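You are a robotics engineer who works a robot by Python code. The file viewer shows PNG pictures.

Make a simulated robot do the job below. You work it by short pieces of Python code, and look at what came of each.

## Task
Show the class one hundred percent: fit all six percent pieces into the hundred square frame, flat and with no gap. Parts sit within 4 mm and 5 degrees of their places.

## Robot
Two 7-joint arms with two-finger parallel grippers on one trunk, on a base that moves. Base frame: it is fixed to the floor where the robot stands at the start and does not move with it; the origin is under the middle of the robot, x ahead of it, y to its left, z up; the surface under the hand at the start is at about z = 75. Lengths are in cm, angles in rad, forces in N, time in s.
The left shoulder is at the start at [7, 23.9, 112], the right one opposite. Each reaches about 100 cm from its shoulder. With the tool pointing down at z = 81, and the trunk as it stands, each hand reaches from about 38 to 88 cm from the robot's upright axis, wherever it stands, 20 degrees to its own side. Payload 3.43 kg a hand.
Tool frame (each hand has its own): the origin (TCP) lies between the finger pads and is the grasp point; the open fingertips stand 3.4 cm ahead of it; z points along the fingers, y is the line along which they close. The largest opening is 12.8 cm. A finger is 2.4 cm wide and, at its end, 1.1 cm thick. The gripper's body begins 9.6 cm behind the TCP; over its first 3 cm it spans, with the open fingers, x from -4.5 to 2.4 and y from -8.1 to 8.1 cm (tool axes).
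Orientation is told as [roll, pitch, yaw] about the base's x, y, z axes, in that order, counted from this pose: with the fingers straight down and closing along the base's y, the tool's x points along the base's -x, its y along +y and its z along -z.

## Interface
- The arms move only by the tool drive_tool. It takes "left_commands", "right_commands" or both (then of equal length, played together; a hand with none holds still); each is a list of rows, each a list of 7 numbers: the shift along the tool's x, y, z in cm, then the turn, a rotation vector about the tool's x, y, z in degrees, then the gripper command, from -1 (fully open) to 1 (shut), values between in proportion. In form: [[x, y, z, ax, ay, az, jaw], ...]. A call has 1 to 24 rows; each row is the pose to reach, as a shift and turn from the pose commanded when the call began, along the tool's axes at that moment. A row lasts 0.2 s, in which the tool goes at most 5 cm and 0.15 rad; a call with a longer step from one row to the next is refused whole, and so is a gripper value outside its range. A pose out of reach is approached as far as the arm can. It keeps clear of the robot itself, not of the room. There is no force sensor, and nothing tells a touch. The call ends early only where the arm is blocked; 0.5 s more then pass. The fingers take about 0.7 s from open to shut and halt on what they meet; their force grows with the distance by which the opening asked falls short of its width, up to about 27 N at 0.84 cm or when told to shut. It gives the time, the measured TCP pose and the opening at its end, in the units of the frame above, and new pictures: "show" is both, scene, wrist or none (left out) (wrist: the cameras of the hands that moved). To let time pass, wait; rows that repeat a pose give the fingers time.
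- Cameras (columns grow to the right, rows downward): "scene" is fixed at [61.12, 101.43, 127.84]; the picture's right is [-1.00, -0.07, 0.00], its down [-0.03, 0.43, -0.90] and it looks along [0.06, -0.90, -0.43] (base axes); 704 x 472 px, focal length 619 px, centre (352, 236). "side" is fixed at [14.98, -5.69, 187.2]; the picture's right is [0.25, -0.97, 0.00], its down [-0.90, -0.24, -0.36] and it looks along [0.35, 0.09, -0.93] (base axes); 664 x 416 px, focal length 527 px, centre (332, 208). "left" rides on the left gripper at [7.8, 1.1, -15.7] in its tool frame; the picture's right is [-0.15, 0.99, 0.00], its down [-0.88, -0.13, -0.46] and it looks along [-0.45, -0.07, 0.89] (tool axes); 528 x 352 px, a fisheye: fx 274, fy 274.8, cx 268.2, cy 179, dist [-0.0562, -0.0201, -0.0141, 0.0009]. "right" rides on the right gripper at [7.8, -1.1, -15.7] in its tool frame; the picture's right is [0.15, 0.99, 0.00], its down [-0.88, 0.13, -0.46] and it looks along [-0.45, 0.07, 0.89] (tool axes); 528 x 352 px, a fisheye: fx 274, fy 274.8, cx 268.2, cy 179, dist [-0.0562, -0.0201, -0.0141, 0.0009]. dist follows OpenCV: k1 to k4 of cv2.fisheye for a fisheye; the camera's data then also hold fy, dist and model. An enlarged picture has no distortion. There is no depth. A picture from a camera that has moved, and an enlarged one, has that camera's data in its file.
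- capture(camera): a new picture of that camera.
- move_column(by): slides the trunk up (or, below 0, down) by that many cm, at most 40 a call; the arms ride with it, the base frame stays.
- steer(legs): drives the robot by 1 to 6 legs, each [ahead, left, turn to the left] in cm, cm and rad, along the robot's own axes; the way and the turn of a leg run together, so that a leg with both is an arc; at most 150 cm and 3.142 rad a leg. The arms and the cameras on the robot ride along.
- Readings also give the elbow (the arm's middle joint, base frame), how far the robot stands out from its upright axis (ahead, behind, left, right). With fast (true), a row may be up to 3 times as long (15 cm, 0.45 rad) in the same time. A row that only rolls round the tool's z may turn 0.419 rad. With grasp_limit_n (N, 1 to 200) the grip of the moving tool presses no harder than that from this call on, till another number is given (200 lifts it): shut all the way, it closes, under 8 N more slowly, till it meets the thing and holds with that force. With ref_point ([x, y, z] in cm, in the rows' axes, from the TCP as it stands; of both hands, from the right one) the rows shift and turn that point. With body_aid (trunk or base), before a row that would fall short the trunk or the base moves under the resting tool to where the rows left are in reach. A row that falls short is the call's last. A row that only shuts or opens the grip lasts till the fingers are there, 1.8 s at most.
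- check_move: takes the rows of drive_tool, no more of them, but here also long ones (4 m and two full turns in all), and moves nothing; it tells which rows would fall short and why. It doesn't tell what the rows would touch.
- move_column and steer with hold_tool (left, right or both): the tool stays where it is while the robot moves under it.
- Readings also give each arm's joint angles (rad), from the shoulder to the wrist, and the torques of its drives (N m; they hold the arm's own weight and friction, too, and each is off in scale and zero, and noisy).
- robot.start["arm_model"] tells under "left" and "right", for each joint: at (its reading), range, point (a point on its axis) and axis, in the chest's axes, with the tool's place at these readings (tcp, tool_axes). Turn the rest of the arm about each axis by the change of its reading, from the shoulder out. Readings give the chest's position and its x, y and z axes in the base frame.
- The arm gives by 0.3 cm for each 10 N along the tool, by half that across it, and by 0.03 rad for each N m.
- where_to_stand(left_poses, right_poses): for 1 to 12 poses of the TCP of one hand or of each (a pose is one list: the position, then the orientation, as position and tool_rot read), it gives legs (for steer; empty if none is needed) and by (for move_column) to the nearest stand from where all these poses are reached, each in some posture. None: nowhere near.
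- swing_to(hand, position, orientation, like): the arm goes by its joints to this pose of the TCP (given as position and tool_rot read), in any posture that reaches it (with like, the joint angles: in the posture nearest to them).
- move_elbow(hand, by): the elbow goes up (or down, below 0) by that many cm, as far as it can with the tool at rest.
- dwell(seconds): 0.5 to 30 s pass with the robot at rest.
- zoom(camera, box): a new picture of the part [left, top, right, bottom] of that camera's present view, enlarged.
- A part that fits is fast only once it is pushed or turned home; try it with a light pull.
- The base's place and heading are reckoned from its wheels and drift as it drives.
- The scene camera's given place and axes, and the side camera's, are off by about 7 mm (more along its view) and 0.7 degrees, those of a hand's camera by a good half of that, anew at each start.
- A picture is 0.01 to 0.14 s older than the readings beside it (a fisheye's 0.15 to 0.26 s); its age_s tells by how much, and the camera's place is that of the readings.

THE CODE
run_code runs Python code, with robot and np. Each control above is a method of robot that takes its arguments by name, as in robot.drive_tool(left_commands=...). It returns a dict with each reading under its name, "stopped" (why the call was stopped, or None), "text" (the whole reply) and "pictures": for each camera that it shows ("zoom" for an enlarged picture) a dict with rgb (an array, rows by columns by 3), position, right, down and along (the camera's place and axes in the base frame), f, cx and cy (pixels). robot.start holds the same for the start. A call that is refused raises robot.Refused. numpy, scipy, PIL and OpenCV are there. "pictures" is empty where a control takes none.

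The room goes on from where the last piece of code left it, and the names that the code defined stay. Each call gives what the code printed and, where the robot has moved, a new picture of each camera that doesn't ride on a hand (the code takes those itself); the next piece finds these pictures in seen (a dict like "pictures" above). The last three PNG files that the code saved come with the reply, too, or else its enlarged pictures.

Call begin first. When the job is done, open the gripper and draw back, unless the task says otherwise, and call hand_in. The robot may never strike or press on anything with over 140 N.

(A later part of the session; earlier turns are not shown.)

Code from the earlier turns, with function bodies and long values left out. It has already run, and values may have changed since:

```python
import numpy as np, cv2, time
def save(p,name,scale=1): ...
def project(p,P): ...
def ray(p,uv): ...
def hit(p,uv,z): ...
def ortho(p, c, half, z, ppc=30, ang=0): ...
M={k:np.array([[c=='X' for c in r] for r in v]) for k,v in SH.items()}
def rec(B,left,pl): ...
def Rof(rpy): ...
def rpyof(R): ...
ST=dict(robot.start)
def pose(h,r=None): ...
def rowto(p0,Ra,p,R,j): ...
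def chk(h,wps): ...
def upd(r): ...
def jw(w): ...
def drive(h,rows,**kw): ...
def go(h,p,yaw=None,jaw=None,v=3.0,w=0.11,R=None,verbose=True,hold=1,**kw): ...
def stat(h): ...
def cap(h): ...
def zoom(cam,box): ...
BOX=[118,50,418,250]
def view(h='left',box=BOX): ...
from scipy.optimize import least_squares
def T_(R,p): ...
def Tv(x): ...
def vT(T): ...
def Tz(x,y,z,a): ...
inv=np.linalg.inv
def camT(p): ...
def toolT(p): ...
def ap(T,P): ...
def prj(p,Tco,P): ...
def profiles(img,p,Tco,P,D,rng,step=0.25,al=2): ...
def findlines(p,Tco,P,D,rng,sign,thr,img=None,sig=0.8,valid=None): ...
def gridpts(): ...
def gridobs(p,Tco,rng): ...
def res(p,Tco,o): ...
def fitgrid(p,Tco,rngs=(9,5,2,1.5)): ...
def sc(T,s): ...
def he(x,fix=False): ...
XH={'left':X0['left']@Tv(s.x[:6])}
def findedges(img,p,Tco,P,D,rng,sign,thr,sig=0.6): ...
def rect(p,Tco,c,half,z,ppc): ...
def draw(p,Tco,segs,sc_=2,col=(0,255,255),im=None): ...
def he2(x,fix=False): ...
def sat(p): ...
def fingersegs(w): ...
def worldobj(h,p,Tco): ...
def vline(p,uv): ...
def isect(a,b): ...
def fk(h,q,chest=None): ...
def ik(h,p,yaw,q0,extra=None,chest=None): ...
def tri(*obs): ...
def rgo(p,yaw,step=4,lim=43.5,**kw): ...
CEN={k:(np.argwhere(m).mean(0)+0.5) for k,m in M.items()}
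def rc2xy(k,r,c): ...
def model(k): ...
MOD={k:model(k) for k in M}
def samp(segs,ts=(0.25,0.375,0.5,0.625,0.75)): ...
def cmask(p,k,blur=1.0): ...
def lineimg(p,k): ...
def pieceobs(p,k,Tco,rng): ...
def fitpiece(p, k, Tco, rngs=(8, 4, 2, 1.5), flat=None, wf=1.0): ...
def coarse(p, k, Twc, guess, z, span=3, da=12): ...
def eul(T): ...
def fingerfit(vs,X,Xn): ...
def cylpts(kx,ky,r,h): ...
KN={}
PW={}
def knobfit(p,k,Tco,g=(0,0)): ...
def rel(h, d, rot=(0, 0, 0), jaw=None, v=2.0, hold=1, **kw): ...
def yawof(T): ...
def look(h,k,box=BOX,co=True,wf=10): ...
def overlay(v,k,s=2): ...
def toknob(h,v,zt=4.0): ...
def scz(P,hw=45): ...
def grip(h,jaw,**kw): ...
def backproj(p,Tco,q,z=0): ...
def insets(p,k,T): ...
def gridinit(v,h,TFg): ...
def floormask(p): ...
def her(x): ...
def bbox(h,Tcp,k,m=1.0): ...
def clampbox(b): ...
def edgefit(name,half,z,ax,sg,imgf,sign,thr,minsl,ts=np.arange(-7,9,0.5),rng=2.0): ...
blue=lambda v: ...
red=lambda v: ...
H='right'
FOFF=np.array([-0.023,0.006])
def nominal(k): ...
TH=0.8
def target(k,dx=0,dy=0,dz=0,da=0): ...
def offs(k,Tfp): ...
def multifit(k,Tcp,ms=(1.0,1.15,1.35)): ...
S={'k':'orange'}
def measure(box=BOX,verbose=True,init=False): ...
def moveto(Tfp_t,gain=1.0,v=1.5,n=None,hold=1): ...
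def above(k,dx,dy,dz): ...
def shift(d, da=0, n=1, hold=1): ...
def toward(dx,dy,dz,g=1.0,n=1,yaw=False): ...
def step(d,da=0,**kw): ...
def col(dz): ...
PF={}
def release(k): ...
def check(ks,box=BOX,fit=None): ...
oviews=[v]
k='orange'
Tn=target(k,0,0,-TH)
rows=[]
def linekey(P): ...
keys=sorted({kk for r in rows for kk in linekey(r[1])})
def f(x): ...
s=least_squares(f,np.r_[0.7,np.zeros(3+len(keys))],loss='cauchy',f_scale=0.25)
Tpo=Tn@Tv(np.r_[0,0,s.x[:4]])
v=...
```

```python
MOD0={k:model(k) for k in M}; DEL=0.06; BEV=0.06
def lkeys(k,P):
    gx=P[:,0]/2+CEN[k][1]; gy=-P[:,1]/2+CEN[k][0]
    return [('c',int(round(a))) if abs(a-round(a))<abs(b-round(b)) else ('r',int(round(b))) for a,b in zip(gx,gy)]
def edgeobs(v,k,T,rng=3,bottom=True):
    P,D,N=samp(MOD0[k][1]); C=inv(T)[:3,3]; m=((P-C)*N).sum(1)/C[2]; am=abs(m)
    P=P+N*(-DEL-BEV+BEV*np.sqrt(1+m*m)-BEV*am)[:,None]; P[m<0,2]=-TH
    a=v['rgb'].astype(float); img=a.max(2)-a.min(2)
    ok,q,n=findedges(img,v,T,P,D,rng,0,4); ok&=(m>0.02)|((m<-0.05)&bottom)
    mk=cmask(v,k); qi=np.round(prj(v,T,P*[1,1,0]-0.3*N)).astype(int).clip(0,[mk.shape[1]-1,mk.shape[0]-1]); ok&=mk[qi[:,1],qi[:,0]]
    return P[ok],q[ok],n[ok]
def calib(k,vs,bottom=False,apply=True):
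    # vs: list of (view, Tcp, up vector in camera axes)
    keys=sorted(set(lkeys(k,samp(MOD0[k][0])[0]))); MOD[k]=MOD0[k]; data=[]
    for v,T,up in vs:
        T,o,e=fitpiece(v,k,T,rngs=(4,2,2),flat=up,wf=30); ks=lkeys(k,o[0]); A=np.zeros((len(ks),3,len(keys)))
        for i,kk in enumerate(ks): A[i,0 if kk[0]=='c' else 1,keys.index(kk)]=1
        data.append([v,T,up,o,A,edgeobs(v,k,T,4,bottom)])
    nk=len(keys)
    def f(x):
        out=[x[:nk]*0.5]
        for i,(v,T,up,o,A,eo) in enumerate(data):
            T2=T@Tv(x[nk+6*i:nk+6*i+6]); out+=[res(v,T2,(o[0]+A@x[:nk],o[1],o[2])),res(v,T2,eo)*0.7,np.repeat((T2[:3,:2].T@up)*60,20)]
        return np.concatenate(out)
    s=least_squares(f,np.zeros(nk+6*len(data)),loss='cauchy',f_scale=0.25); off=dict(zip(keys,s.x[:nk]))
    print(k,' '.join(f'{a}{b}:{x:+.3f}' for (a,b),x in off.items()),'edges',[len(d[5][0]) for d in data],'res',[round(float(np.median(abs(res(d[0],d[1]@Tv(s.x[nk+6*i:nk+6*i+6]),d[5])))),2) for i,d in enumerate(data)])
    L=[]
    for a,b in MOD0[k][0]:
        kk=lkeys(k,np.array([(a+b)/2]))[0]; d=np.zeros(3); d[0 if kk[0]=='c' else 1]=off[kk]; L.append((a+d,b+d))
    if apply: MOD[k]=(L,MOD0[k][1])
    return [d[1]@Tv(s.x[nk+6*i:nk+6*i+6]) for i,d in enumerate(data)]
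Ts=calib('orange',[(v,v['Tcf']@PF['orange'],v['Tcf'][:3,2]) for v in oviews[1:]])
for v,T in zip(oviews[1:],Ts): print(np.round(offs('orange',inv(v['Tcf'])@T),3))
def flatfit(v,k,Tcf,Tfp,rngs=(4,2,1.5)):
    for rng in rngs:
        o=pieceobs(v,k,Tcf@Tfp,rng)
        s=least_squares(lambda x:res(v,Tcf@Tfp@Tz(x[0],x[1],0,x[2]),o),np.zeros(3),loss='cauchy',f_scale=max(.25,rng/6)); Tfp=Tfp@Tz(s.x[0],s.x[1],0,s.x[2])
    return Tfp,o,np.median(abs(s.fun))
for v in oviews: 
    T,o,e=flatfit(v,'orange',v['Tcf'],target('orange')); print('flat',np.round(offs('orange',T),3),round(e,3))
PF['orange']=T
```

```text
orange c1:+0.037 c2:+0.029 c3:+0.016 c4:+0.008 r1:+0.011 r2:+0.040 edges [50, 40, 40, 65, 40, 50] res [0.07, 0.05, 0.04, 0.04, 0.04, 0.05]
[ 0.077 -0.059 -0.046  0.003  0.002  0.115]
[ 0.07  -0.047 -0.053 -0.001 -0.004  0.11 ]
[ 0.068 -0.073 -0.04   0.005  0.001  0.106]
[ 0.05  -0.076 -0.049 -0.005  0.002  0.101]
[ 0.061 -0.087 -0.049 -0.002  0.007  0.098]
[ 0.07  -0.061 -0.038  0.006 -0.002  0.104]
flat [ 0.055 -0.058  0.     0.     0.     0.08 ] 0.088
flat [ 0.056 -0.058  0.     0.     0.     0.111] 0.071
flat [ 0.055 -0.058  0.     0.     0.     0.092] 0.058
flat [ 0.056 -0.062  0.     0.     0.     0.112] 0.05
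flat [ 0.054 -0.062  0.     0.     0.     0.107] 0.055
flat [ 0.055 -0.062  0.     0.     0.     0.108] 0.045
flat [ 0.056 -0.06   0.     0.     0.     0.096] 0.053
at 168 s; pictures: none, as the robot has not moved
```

```python
DEL=0.067
for k in M:
    if k!='orange': PW[k]=Tz(PW[k][0,3],PW[k][1,3]-0.3,76.15 if k in('yellow','green') else 75.8,yawof(PW[k]))
def piecebox(k,m=1.2):
    Tcp=inv(T_(*pose(H)[::-1])@XH[H])@PW[k]; return clampbox(bbox(H,Tcp,k,m))
def survey(k,yaw,zs=(90,86)):
    c=PW[k][:3,3]; d=np.array([np.cos(np.radians(yaw)),np.sin(np.radians(yaw)),0]); vs=[]
    for ahead,zz in((7.0,zs[0]),(2.0,zs[1])):
        p=c+ahead*d; p[2]=zz; go(H,p,yaw,jaw=-1)
        for m in(1.35,1.15):
            v=look(H,k,box=piecebox(k,m)); vs.append((v,v['T'],(toolT(v)@XH[H])[2,:3]))
    Ts=calib(k,vs)
    for (v,_,_),T in zip(vs,Ts): v['T']=T
    PW[k]=worldobj(H,vs[-1][0],Ts[-1]); print(eul(PW[k]),'knob',KN[k],knobfit(vs[-1][0],k,Ts[-1],KN[k]))
    return vs
def overknob(k,yaw,w=3.4):
    p=ap(PW[k],np.r_[KN[k],0])+[0,0,7.0]; go(H,p,yaw,jaw=jw(w)); return look(H,k,co=False,wf=30)
go(H,(60,18,90),-30)
vs=survey('yellow',10)
v=overknob('yellow',10)
save(np.hstack([overlay(vs[1][0],'yellow',1),overlay(v,'yellow',1)]),'a.png',1.3)
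```

```text
right t 171.0 [60.01, 17.96, 90.0] [  0.06  -0.17 -29.68] w 8.94 elb [43.25, -10.52, 121.86] q [1.909, 0.569, -1.97, 1.796, -1.339, 1.304, -1.473] out [65.4, 29.9, 73.3, 52.4]
right t 172.9 [48.73, 10.5, 90.08] [0.17 0.11 9.85] w 12.74 elb [36.18, -20.21, 121.01] q [1.969, 0.848, -1.979, 2.194, -1.415, 1.335, -2.032] out [53.6, 29.9, 73.3, 62.0]
yellow world [ 41.433   9.438  76.127  -0.05    0.01  -97.51 ] n 88 err 0.015 knob base in tool [ 7.57  1.   13.94]
yellow world [ 41.434   9.434  76.117  -0.06    0.01  -97.48 ] n 88 err 0.025 knob base in tool [ 7.57  0.99 13.94]
right t 175.0 [43.73, 9.41, 86.14] [ 0.11 -0.23  9.74] w 12.74 elb [34.68, -21.92, 119.2] q [1.923, 0.906, -2.033, 2.36, -1.552, 1.29, -1.904] out [48.3, 29.9, 73.3, 63.8]
yellow world [ 41.538   9.384  76.119  -0.      0.02  -97.57 ] n 87 err 0.015 knob base in tool [ 2.45  1.16 10.06]
yellow world [ 41.533   9.391  76.13    0.02    0.03  -97.57 ] n 86 err 0.022 knob base in tool [ 2.45  1.16 10.05]
yellow c1:+0.018 c2:-0.005 c3:-0.029 r1:-0.014 r2:+0.009 r3:+0.034 r4:+0.054 edges [75, 75, 60, 60] res [0.06, 0.06, 0.11, 0.12]
[ 41.445   9.369  76.418  -0.05    0.01  -97.55 ] knob [-0.65  -0.525] [-0.65 -0.5 ]
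right t 177.2 [40.8, 10.09, 83.37] [-0.11 -0.06 10.54] w 8.55 elb [35.56, -21.64, 117.38] q [1.859, 0.894, -2.054, 2.436, -1.653, 1.271, -1.803] out [45.5, 29.9, 73.3, 63.5]
yellow world [ 41.396   9.382  76.345  -0.08   -0.08  -97.43 ] n 89 err 0.029 knob base in tool [-0.13  0.02  7.02]
at 179 s; pictures: scene, side, a.png
```

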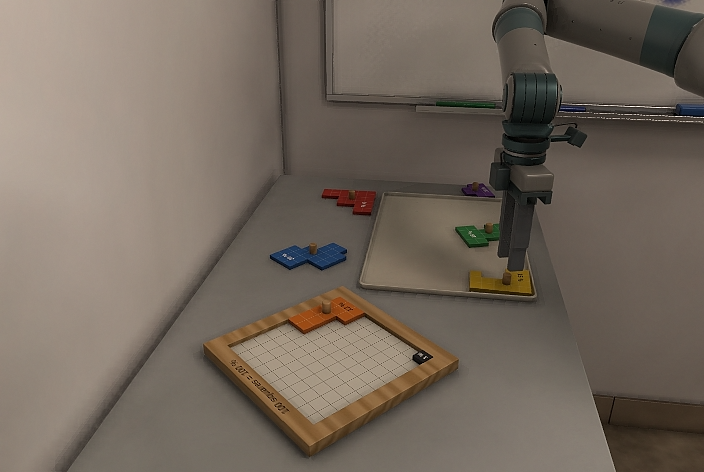

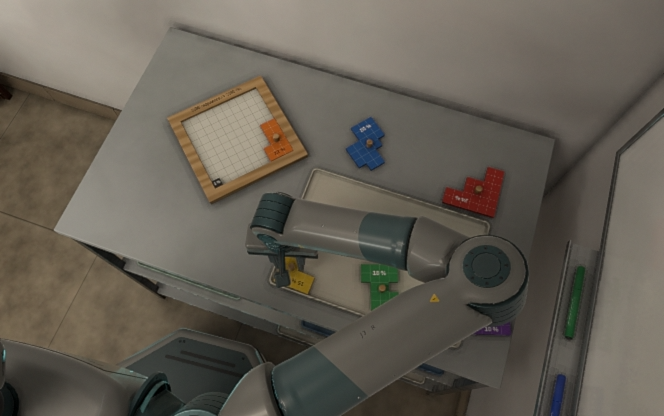

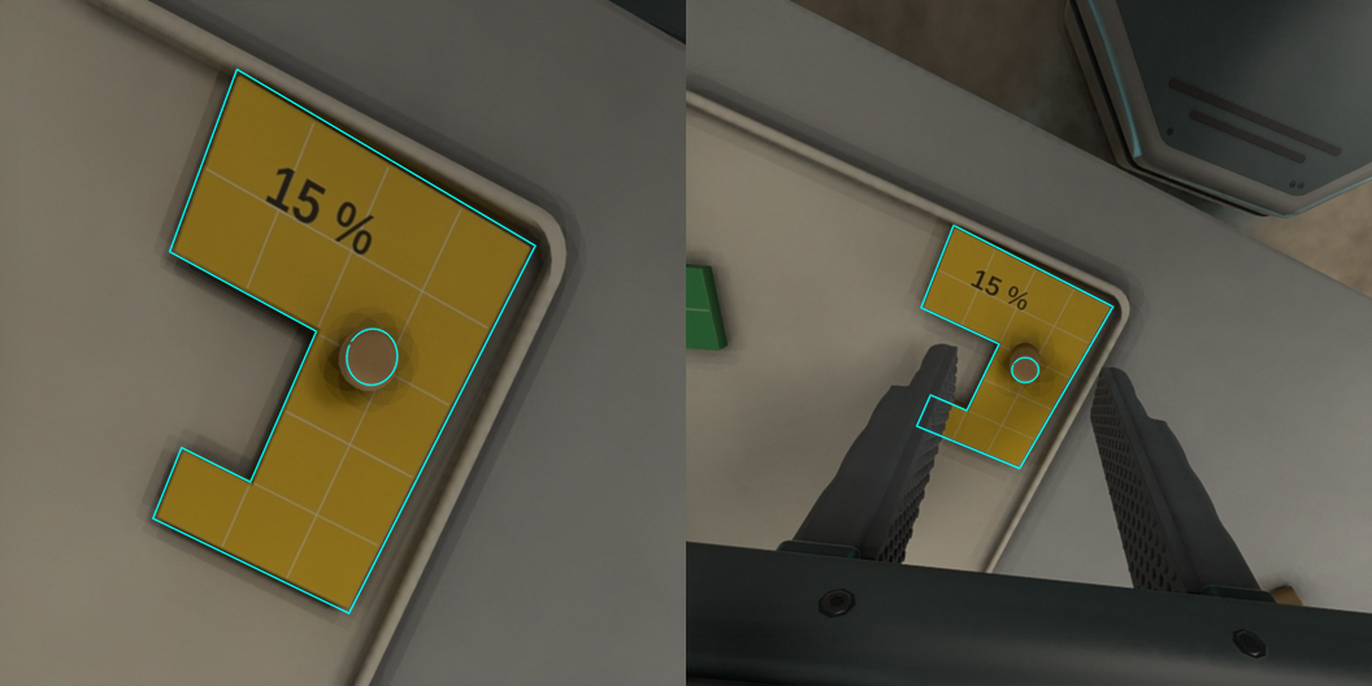

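```python
print(ST['right_width']); grip(H,jw(3.4)); print(ST['right_width'])
def descend(k,v,zt=3.85):
    assert ST[H+'_width']<4.2
    toknob(H,v,zt+1.2); v=look(H,k,co=False,wf=30); toknob(H,v,zt); v=look(H,k,co=False,wf=30); return v
v=look(H,'yellow',co=False,wf=30)
v=descend('yellow',v); stat(H)
save(overlay(v,'yellow',2),'a.png'); save(scz(ap(PW['yellow'],[0,0,1]),45),'b.png',1.3)
```

```text
8.55
3.37
yellow world [ 41.375   9.344  76.373   0.04   -0.01  -97.57 ] n 82 err 0.02 knob base in tool [-0.14  0.06  7.09]
yellow world [ 41.403   9.394  76.388   0.01   -0.01  -97.55 ] n 79 err 0.031 knob base in tool [ 0.02 -0.04  5.01]
yellow world [ 41.395   9.382  76.347   0.04   -0.02  -97.52 ] n 76 err 0.042 knob base in tool [-0.09 -0.04  3.82]
right t 182.6 [40.92, 10.22, 80.13] [-0.23  0.34 10.37] w 3.37 elb [36.55, -20.91, 115.61] q [1.798, 0.876, -2.091, 2.417, -1.733, 1.241, -1.782] out [46.4, 29.9, 73.3, 63.1]
at 183 s; pictures: scene, side, a.png, b.png
```

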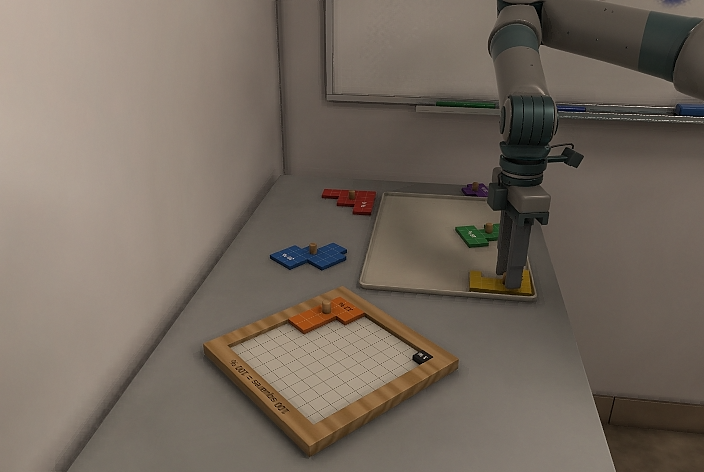

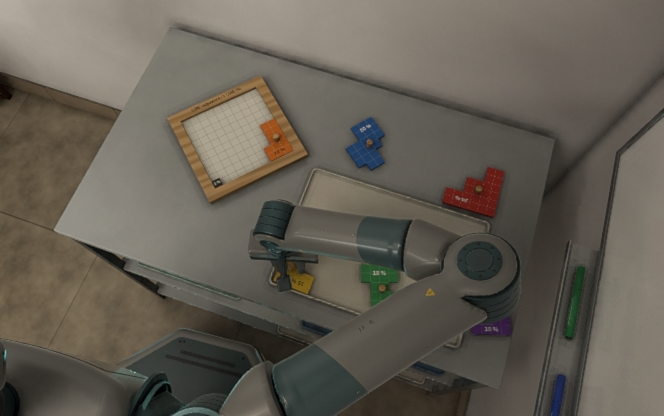

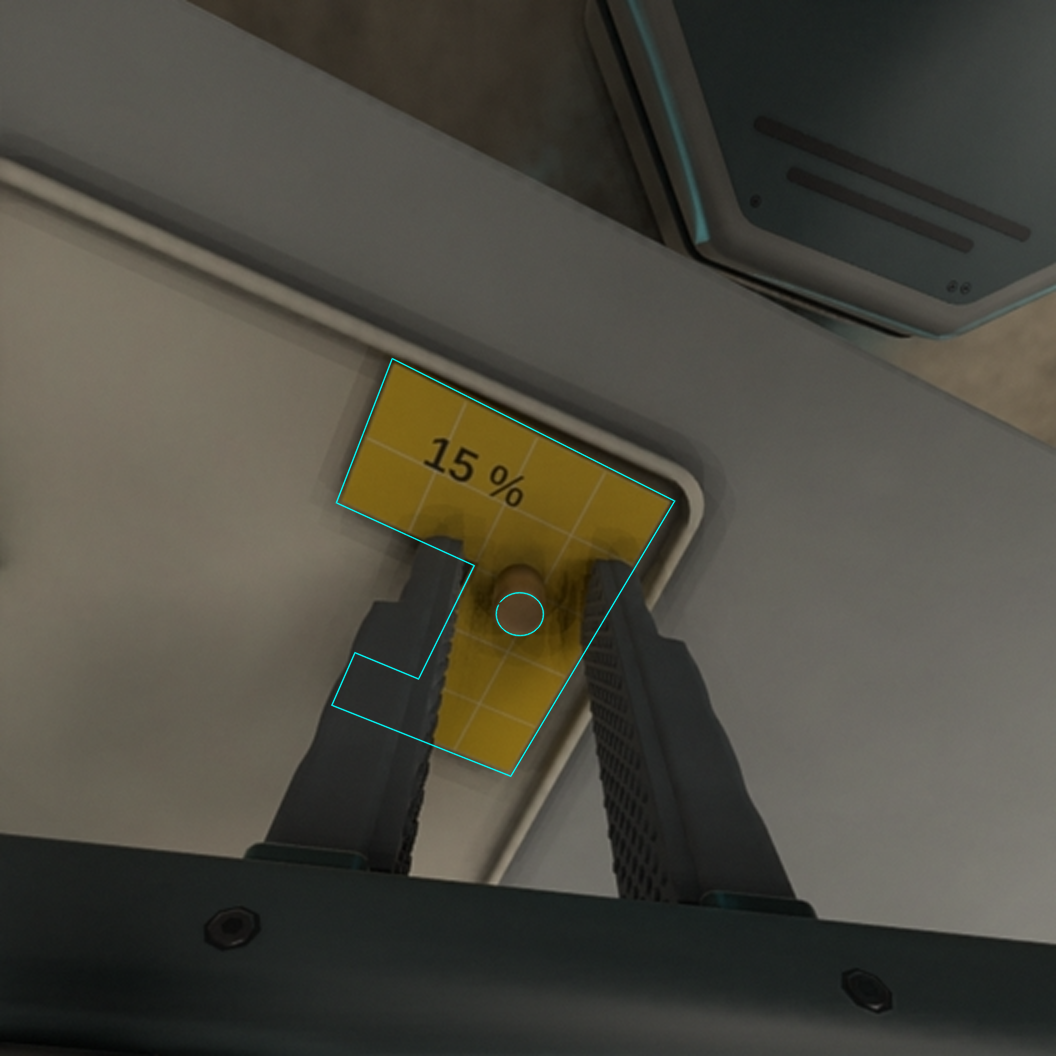

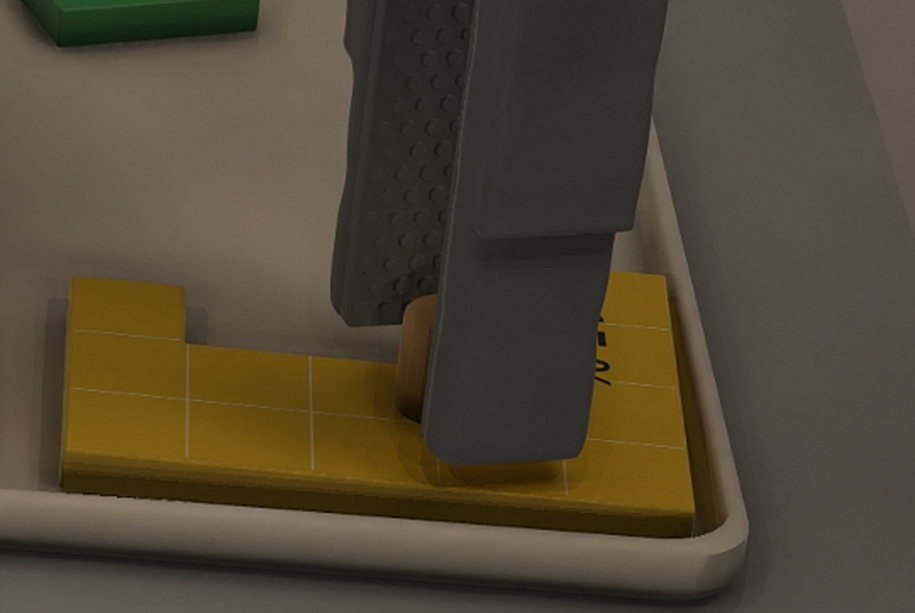

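```python
def pickup(k):
    grip(H,1.0); print('width',ST[H+'_width']); v=look(H,k,co=False,wf=30); T0=v['T']
    rel(H,(0,0,1.5),v=0.5); rel(H,(0,0,5),v=1.7); robot.dwell(seconds=0.5)
    S['k']=k; S['Tcp'],n,e,v=multifit(k,T0); print('in hand change',eul(inv(T0)@S['Tcp']),n,round(e,3),'width',ST[H+'_width'],'tool<-piece',eul(XH[H]@S['Tcp']@Tz(*KN[k],0,0))); return v
v=pickup('yellow'); save(v,'b.png')
go(H,(60,20,88),-55)
above('yellow',-0.3,0,5); measure(); save(S['v'],'a.png',2)
```

```text
width 1.28
yellow world [ 41.313   9.527  76.438   0.01   -0.03  -97.62 ] n 48 err 0.069 knob base in tool [-0.09  0.05  3.76]
in hand change [-0.004  0.01  -0.032  0.32   0.07   0.01 ] 147 0.031 width 1.28 tool<-piece [  -0.101    0.05     3.797 -179.78    -0.4    -71.9  ]
right t 190.8 [60.39, 20.01, 88.0] [ -0.06   0.17 -55.23] w 1.28 elb [44.2, -8.96, 121.0] q [1.883, 0.522, -1.988, 1.77, -1.346, 1.269, -1.011] out [67.2, 29.9, 73.3, 50.6]
right t 193.7 [77.37, 30.34, 85.93] [  -0.23    0.4  -118.54] w 1.28 elb [49.79, 10.91, 115.6] q [1.716, 0.045, -2.012, 0.812, -1.152, 1.36, -0.375] out [84.5, 29.9, 73.4, 31.5]
off [-0.424 -0.465  4.998] [0.02 0.05 0.19] | grid 355 0.014 | slip [-0.    0.01  0.01] [0. 0. 0.] | F [ 68.612  31.492  76.349 -46.76 ]
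at 194 s; pictures: scene, side, b.png, a.png
```

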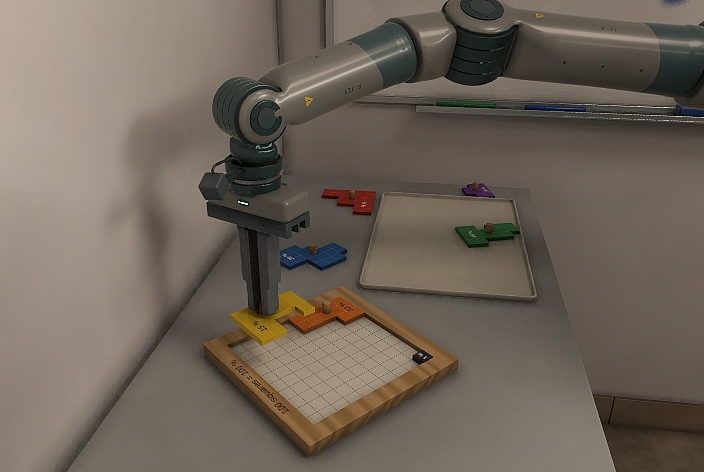

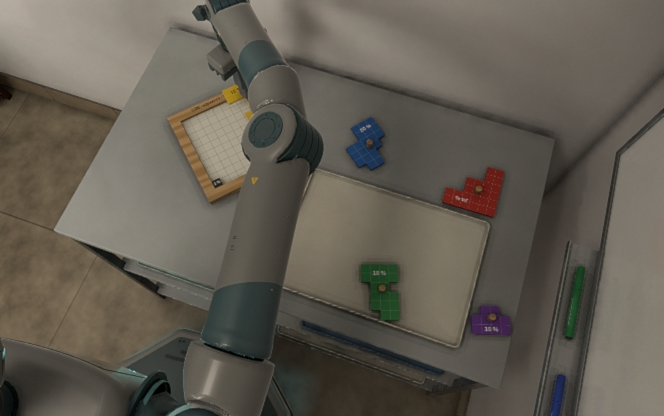

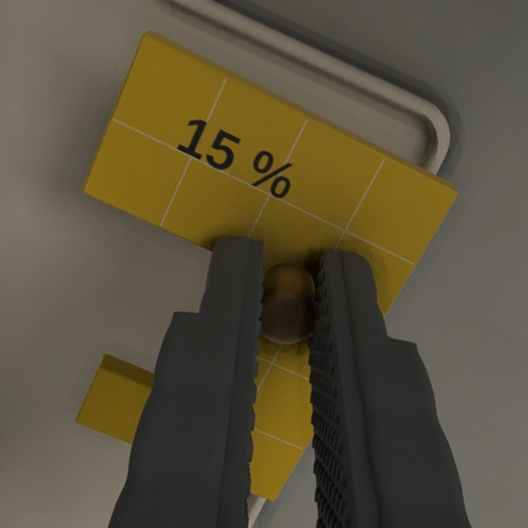

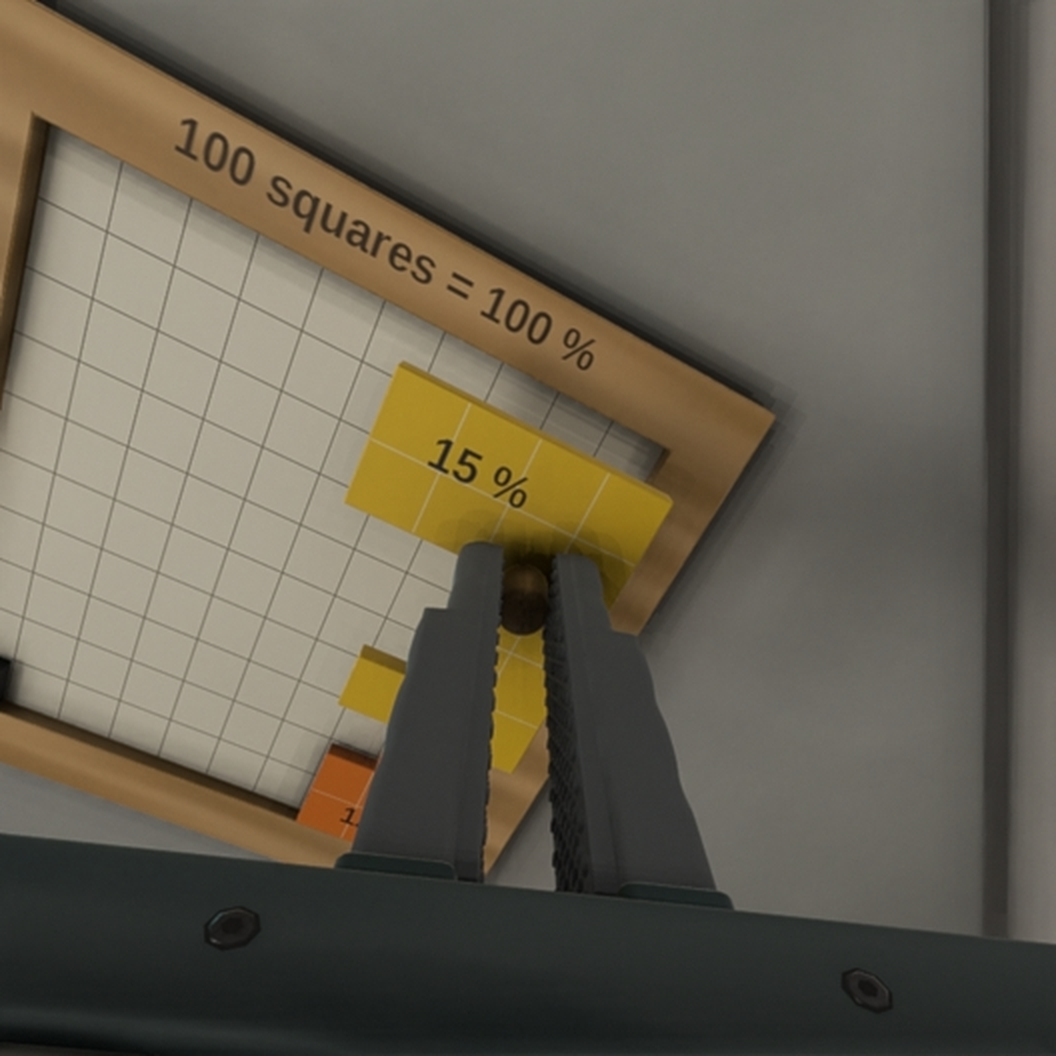

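```python
def outline(k,n=5):
    P,D,N=samp(MOD0[k][1],np.linspace(0.035,0.965,n)); return P-0.06*N
def sdist(k,T,Pf):
    # distance of frame points from piece k (inset 0.06), negative inside
    Q=ap(inv(T),Pf)[:,:2]; E=MOD0[k][1]; A=np.array([e[0][:2] for e in E]);Bq=np.array([e[1][:2] for e in E]); d=Bq-A
    t=np.clip(((Q[:,None]-A)*d).sum(2)/4,0,1); dist=np.linalg.norm(Q[:,None]-A-t[...,None]*d,axis=2).min(1)
    c=np.floor(Q[:,0]/2+CEN[k][1]).astype(int); r=np.floor(-Q[:,1]/2+CEN[k][0]).astype(int); h,w=M[k].shape
    ins=(c>=0)&(c<w)&(r>=0)&(r<h)&M[k][np.clip(r,0,h-1),np.clip(c,0,w-1)]
    return np.where(ins,-dist,dist)+0.06
def clear(k,Tfp):
    P=ap(Tfp,outline(k)); Q=P[:,:2]-FOFF; out={'wall':(10-abs(Q).max(1)).min(),'tile':np.maximum(Q[:,0]+8.05,Q[:,1]+8.05).min()}
    for j,T in PF.items():
        if j!=k:
            Tf=Tz(Tfp[0,3],Tfp[1,3],TH,yawof(Tfp)); out[j]=min(sdist(j,T,P).min(),sdist(k,Tf,ap(T,outline(j))).min())
    return {a:round(float(b),3) for a,b in out.items() if b<0.6}
def cmin(): return min(list(clear(S['k'],S['Tfp']).values())+[0.6])
def align(dx,dy,dz,need,tol=0.08,da=0,maxit=14):
    k=S['k']
    for it in range(maxit):
        o=S['off']; e=np.array([dx-o[0],dy-o[1],dz-o[2]]); tilt=np.hypot(o[3],o[4]); c=cmin()
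        if c>=need and np.abs(e[:2]).max()<tol and abs(e[2])<0.2 and tilt<0.45 and abs(o[5]-da)<0.25: print('aligned',clear(k,S['Tfp'])); return True
        if tilt>=0.45: moveto(target(k,dx,dy,dz,da),gain=0.9)
        else:
            if abs(e[2])<0.12: e[2]=0
            shift(e*(0.7 if np.linalg.norm(e)<0.2 else 1),(da-o[5])*0.8 if abs(o[5]-da)>=0.15 else 0,n=None)
        measure()
    print('not aligned',clear(k,S['Tfp'])); return False
moveto(target('yellow',-0.2,-0.06,2.2)); measure()
ok=align(-0.2,-0.06,1.15,0.085)
save(scz(ap(S['TF'],[7,3,1]),50),'b.png',1.5)
```

```text
off [-0.081  0.092  2.138] [-0.08  0.12 -0.27] | grid 316 0.012 | slip [-0.    0.    0.01] [ 0.1 -0.2  0. ] | F [ 68.601  31.652  76.399 -46.72 ]
off [-0.189 -0.139  1.128] [-0.16  0.12  0.22] | grid 303 0.012 | slip [-0.    0.    0.02] [ 0.1 -0.3 -0. ] | F [ 68.731  31.585  76.357 -46.63 ]
off [-0.268 -0.078  1.212] [-0.16  0.12  0.22] | grid 309 0.012 | slip [-0.    0.    0.01] [ 0.1 -0.1  0. ] | F [ 68.586  31.54   76.265 -46.68 ]
aligned {'wall': 0.126, 'orange': 0.103}
at 199 s; pictures: scene, side, b.png
```

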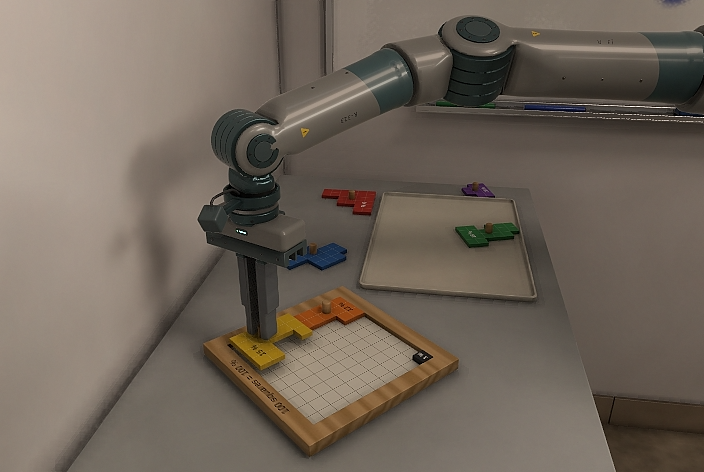

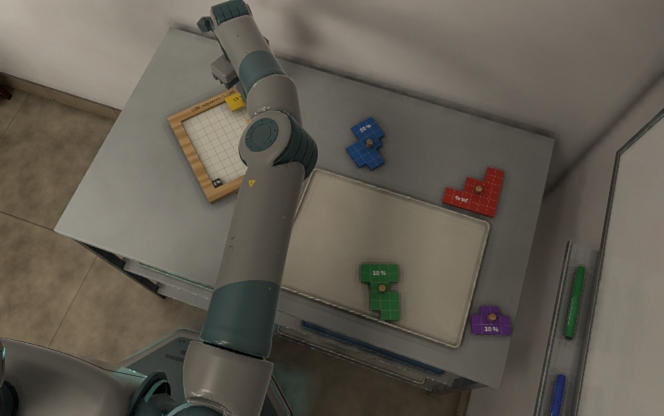

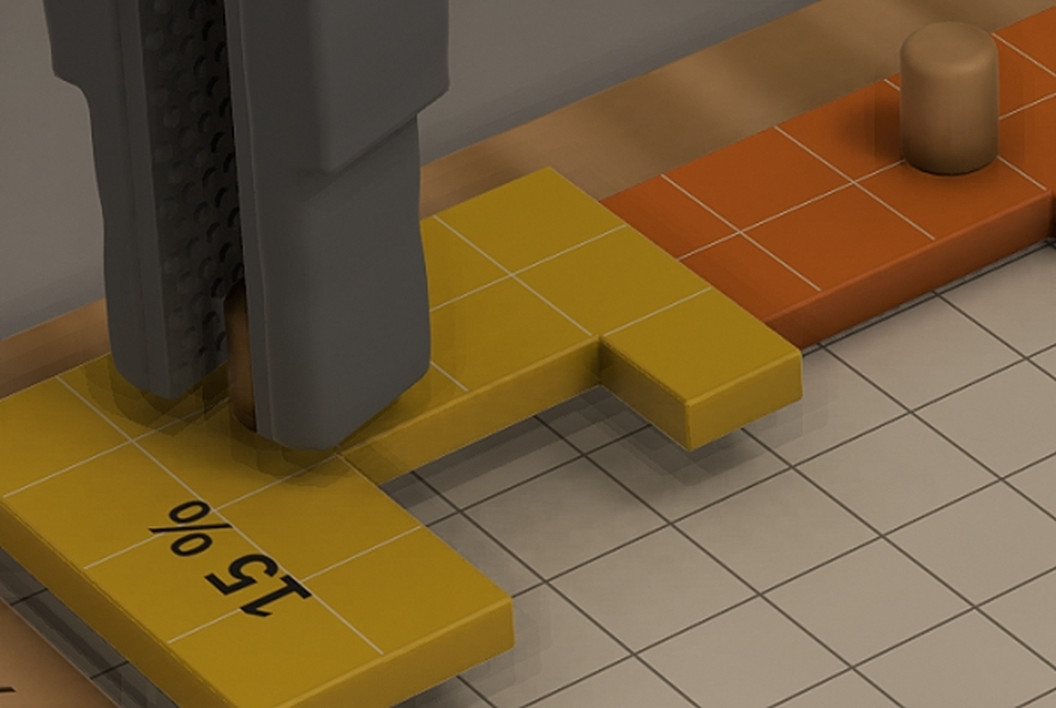

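```python
def sink(levels=(0.9,0.6,0.3,0.08)):
    for dz in levels:
        z0=S['off'][2]; want=dz-z0
        if want>-0.03: continue
        col(want)
        if np.degrees(np.linalg.norm(S['slip'][3:5]))>0.9 or np.linalg.norm(S['slip'][:3])>0.1 or S['off'][2]>dz+0.15: print('CATCH?'); return False
        if dz>0.85 and cmin()<0.03: print('drifted',clear(S['k'],S['Tfp'])); return False
    print(clear(S['k'],S['Tfp'])); return True
def slide(dx,dy,tol=0.035,maxit=7):
    for it in range(maxit):
        o=S['off']; e=np.array([dx-o[0],dy-o[1],0])
        if abs(e).max()<tol: break
        shift(np.clip(e*0.8,-0.12,0.12)); measure()
    print(clear(S['k'],S['Tfp']))
if sink(): slide(0.05,0.05)
save(zoom(H,clampbox(bbox(H,S['Tcp'],'yellow',1.25))),'a.png',2)
```

```text
column -0.312 -> moved [ 0.02  -0.009 -0.331 -0.008 -0.019  0.011]  off [-0.248 -0.088  0.881 -0.163  0.097  0.234] slip [-0.    0.    0.01] [ 0.1 -0.2  0. ]
column -0.281 -> moved [ 0.007  0.001 -0.27  -0.004  0.021  0.006]  off [-0.241 -0.087  0.611 -0.167  0.118  0.24 ] slip [-0.    0.    0.01] [ 0.1 -0.3 -0. ]
column -0.311 -> moved [-0.014 -0.029 -0.296  0.062 -0.039 -0.009]  off [-0.255 -0.116  0.316 -0.105  0.079  0.231] slip [-0.    0.    0.02] [ 0.1 -0.2  0. ]
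column -0.236 -> moved [-0.044  0.09  -0.227 -0.035  0.033 -0.012]  off [-0.299 -0.026  0.089 -0.14   0.112  0.22 ] slip [-0.    0.    0.01] [ 0.  -0.2  0. ]
{'wall': 0.074, 'orange': 0.156}
off [-0.269  0.003  0.088] [-0.13  0.1   0.23] | grid 279 0.011 | slip [0.   0.   0.01] [ 0.1 -0.2 -0. ] | F [ 68.648  31.574  76.245 -46.65 ]
off [-0.09   0.058  0.081] [-0.11  0.06  0.22] | grid 276 0.01 | slip [-0.    0.    0.01] [ 0.  -0.2  0. ] | F [ 68.686  31.544  76.206 -46.66 ]
off [0.017 0.037 0.08 ] [-0.08  0.11  0.26] | grid 275 0.01 | slip [0.   0.   0.02] [-0.  -0.3  0. ] | F [ 68.562  31.599  76.3   -46.91 ]
{'wall': 0.008, 'orange': 0.217}
at 208 s; pictures: scene, side, a.png
```

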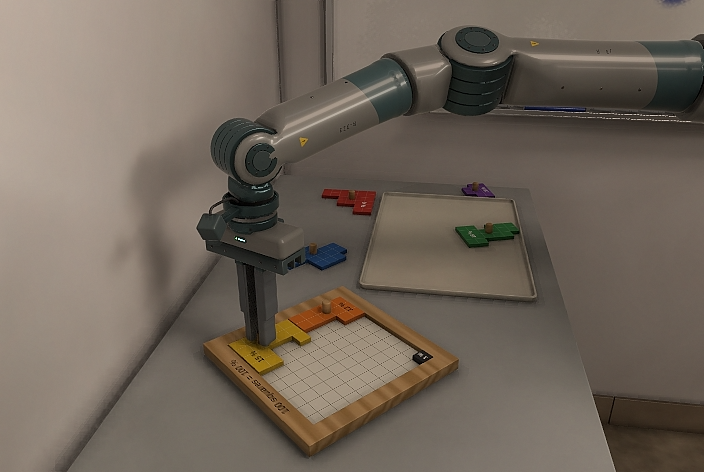

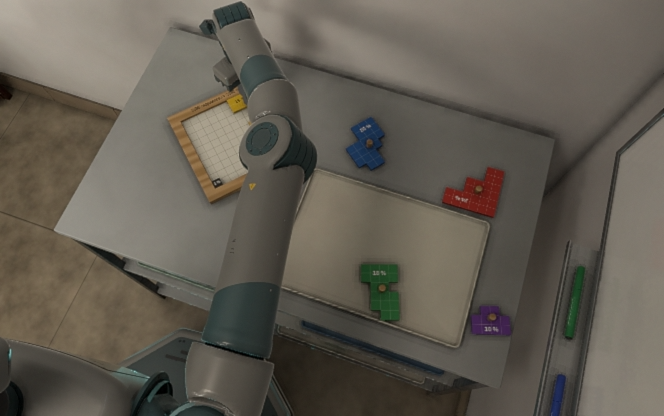

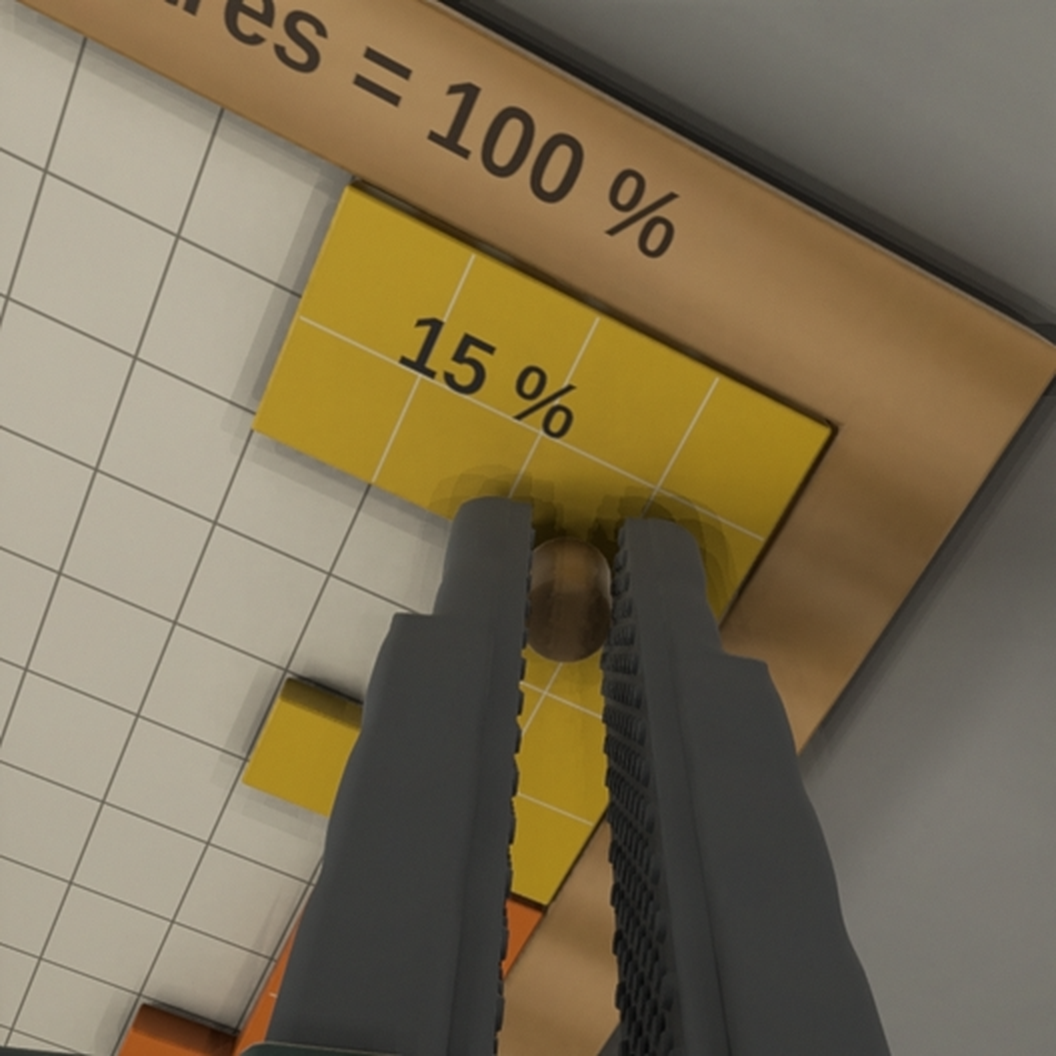

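```python
col(-max(0.04,S['off'][2]-0.01))
release('yellow')
def flatT(T): return Tz(T[0,3],T[1,3],TH,yawof(T))
def check(box=BOX,ks=None):
    v=view(H,box); Tcf,o,e=fitgrid(v,inv(toolT(v)@XH[H])@S['TF'],(6,3,2,1.5)); v['Tcf']=Tcf
    print('frame',eul(worldobj(H,v,Tcf)),len(o[0]),round(e,3))
    for k in ks or PF:
        if len(pieceobs(v,k,Tcf@flatT(PF[k]),3)[0])<25: print('  ',k,'hidden'); continue
        Tf,o,e=flatfit(v,k,Tcf,flatT(PF[k])); T,o2,e2=fitpiece(v,k,Tcf@Tf,rngs=(2,1.5))
        if e<0.2: PF[k]=Tf
        print('  ',k,'flat',np.round(offs(k,Tf)[[0,1,5]],3),len(o[0]),round(e,3),'free',np.round(offs(k,inv(Tcf)@T),2))
    return v
def overview(yaw=-60,z=87):
    rel(H,(0,0,2)); go(H,(68.6,31.6,z),yaw,verbose=False); grip(H,-1); return check([268-140,10,268+140,290])
v=overview(-60); save(v,'a.png',2)
```

```text
column -0.07 -> moved [ 0.006 -0.014 -0.008 -0.033 -0.049 -0.512]  off [ 0.022  0.024  0.072 -0.116  0.061 -0.25 ] slip [-0.   -0.    0.01] [-0.  -0.2  0. ]
frame [ 68.65   31.572  76.244   0.04   -0.01  -46.71 ] 372 0.018
   orange flat [ 0.064 -0.07   0.023] 69 0.07 free [ 0.09 -0.08 -0.04 -0.21  0.49 -0.14]
   yellow flat [ 0.032 -0.007 -0.238] 67 0.089 free [-0.03 -0.02  0.11  0.08  0.02 -0.19]
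at 217 s; pictures: scene, side, a.png
```

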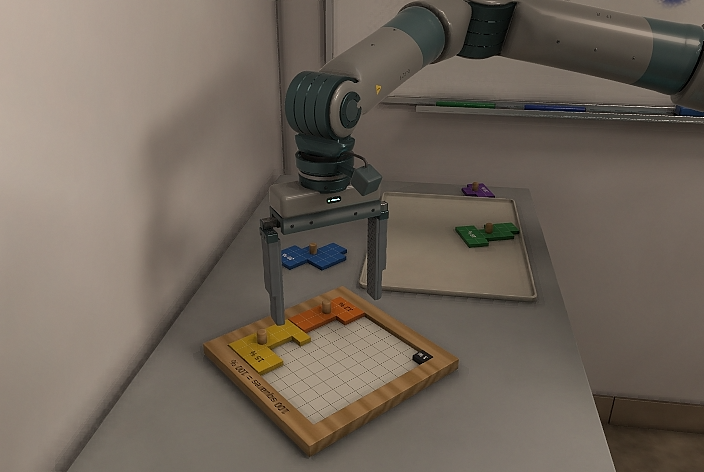

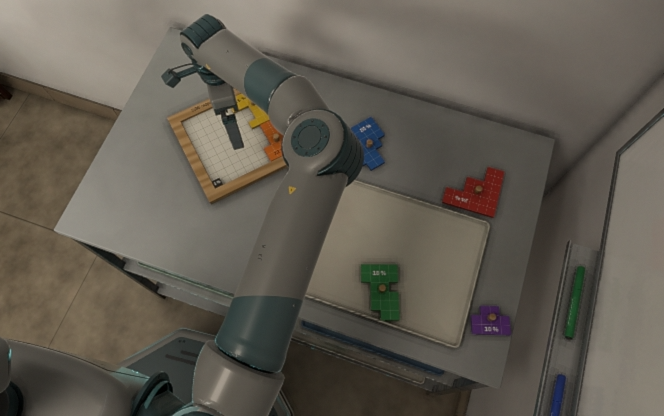

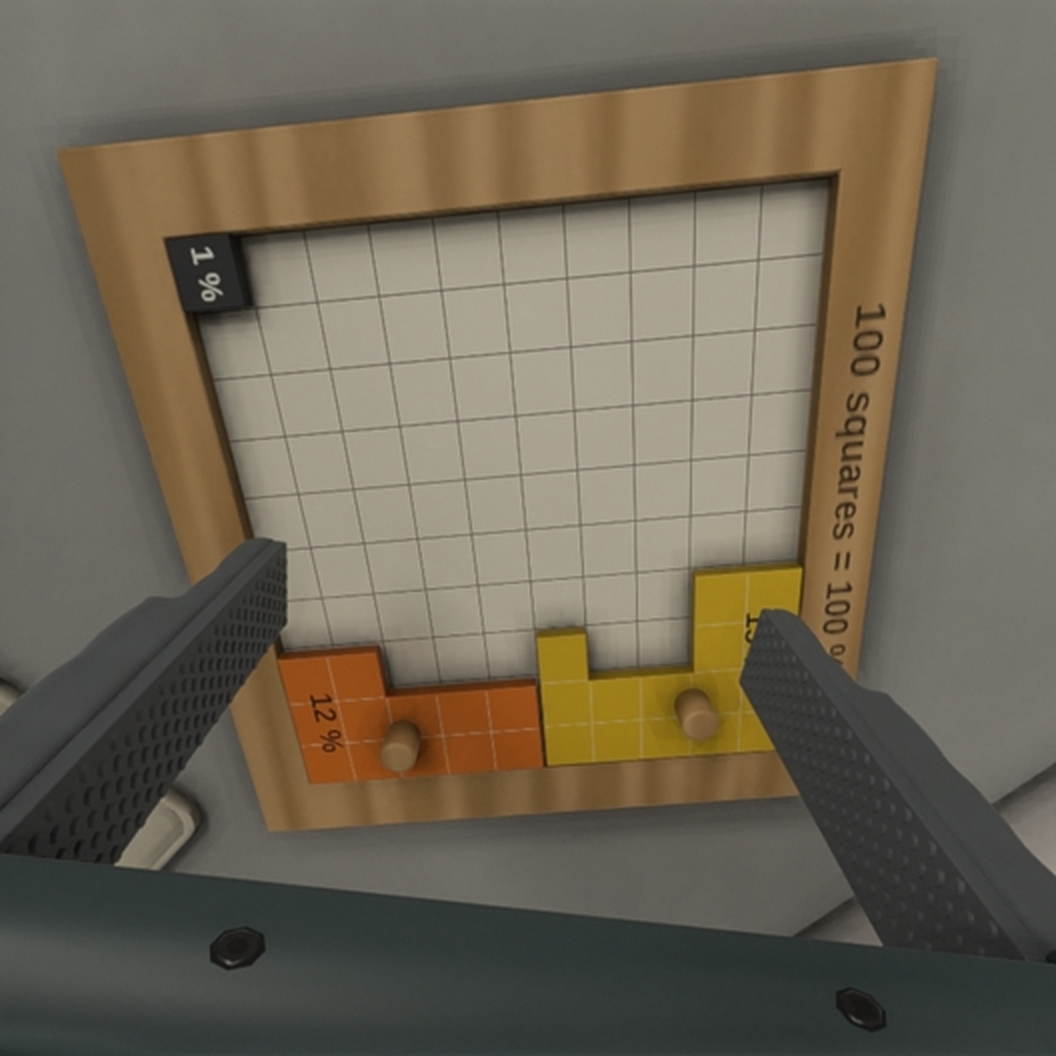

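```python
def survey(k,stops):
    c=PW[k][:3,3]; vs=[]
    for yaw,ahead,zz in stops:
        p=c+ahead*np.array([np.cos(np.radians(yaw)),np.sin(np.radians(yaw)),0]); p[2]=zz; go(H,p,yaw,jaw=-1)
        assert ST['stands out'][3]<75
        for m in(1.35,1.15):
            v=look(H,k,box=piecebox(k,m)); vs.append((v,v['T'],(toolT(v)@XH[H])[2,:3]))
    Ts=calib(k,vs)
    for (v,_,_),T in zip(vs,Ts): v['T']=T; print('   z',worldobj(H,v,T)[2,3].round(2),end='')
    PW[k]=worldobj(H,vs[-1][0],Ts[-1]); print(eul(PW[k]),'knob',KN[k],knobfit(vs[-1][0],k,Ts[-1],KN[k]))
    return vs
def overknob(k,yaw,w=3.4):
    grip(H,jw(w)); p=ap(PW[k],np.r_[KN[k],0])+[0,0,7.0]; go(H,p,yaw); return look(H,k,co=False,wf=30)
go(H,(68,0,91),-90)
vs=survey('red',[(-150,7,90),(-90,3,88),(-35,1.5,87)])
v=overknob('red',-35)
save(np.hstack([overlay(vs[1][0],'red',1),overlay(v,'red',1)]),'a.png',1.3)
```

```text
right t 220.5 [68.14, 0.27, 91.11] [  0.17   0.11 -89.9 ] w 12.8 elb [38.88, -17.21, 119.94] q [1.932, 0.75, -2.028, 1.466, -1.286, 1.393, -0.932] out [76.0, 29.9, 73.3, 59.4]
right t 223.4 [62.95, -30.08, 89.66] [  -0.06    0.   -149.89] w 12.8 elb [29.31, -26.56, 116.42] q [1.972, 1.072, -2.154, 1.119, -1.299, 1.45, -0.541] out [71.1, 29.9, 73.2, 71.9]
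red world [ 68.709 -26.184  75.686   0.     -0.06  -93.73 ] n 171 err 0.017 knob base in tool [ 7.37 -0.69 13.94]
red world [ 68.698 -26.185  75.686  -0.     -0.04  -93.74 ] n 174 err 0.014 knob base in tool [ 7.36 -0.69 13.94]
right t 227.4 [69.48, -29.73, 88.1] [ -0.17   0.11 -90.3 ] w 12.8 elb [36.52, -21.35, 114.35] q [1.799, 0.876, -2.059, 0.759, -1.241, 1.468, -1.728] out [77.2, 29.9, 73.2, 68.3]
red world [ 68.688 -26.191  75.648   0.03    0.05  -93.72 ] n 168 err 0.014 knob base in tool [ 3.68 -0.38 12.47]
red world [ 68.686 -26.188  75.64    0.03    0.04  -93.72 ] n 169 err 0.013 knob base in tool [ 3.69 -0.38 12.48]
right t 230.8 [70.42, -27.28, 87.01] [  0.06  -0.17 -34.89] w 12.8 elb [36.84, -21.24, 113.76] q [1.756, 0.871, -1.972, 0.803, -1.304, 1.464, -2.628] out [75.9, 29.9, 73.2, 68.8]
red world [ 68.748 -26.116  75.636   0.02   -0.01  -93.76 ] n 165 err 0.014 knob base in tool [ 2.02  0.41 11.4 ]
red world [ 68.744 -26.11   75.636   0.03   -0.01  -93.71 ] n 167 err 0.011 knob base in tool [ 2.03  0.41 11.4 ]
red c1:+0.041 c2:+0.019 c3:-0.002 c4:-0.024 c5:-0.047 r1:-0.035 r2:-0.013 r3:+0.007 r4:+0.030 r5:+0.052 edges [100, 100, 90, 90, 80, 80] res [0.07, 0.07, 0.04, 0.06, 0.12, 0.11]
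   z 76.01   z 76.01   z 75.95   z 75.95   z 75.93   z 75.93[ 68.662 -26.1    75.929  -0.01   -0.01  -93.71 ] knob [-0.3    0.325] [-0.35   0.325]
right t 236.7 [69.21, -25.83, 82.68] [  0.11   0.06 -34.84] w 3.45 elb [35.48, -22.48, 112.35] q [1.749, 0.915, -2.044, 0.948, -1.283, 1.365, -2.546] out [74.4, 29.9, 73.2, 66.6]
red world [ 68.707 -26.097  75.949   0.03    0.03  -93.71 ] n 148 err 0.014 knob base in tool [ 0.09 -0.06  6.67]
at 237 s; pictures: scene, side, a.png
```

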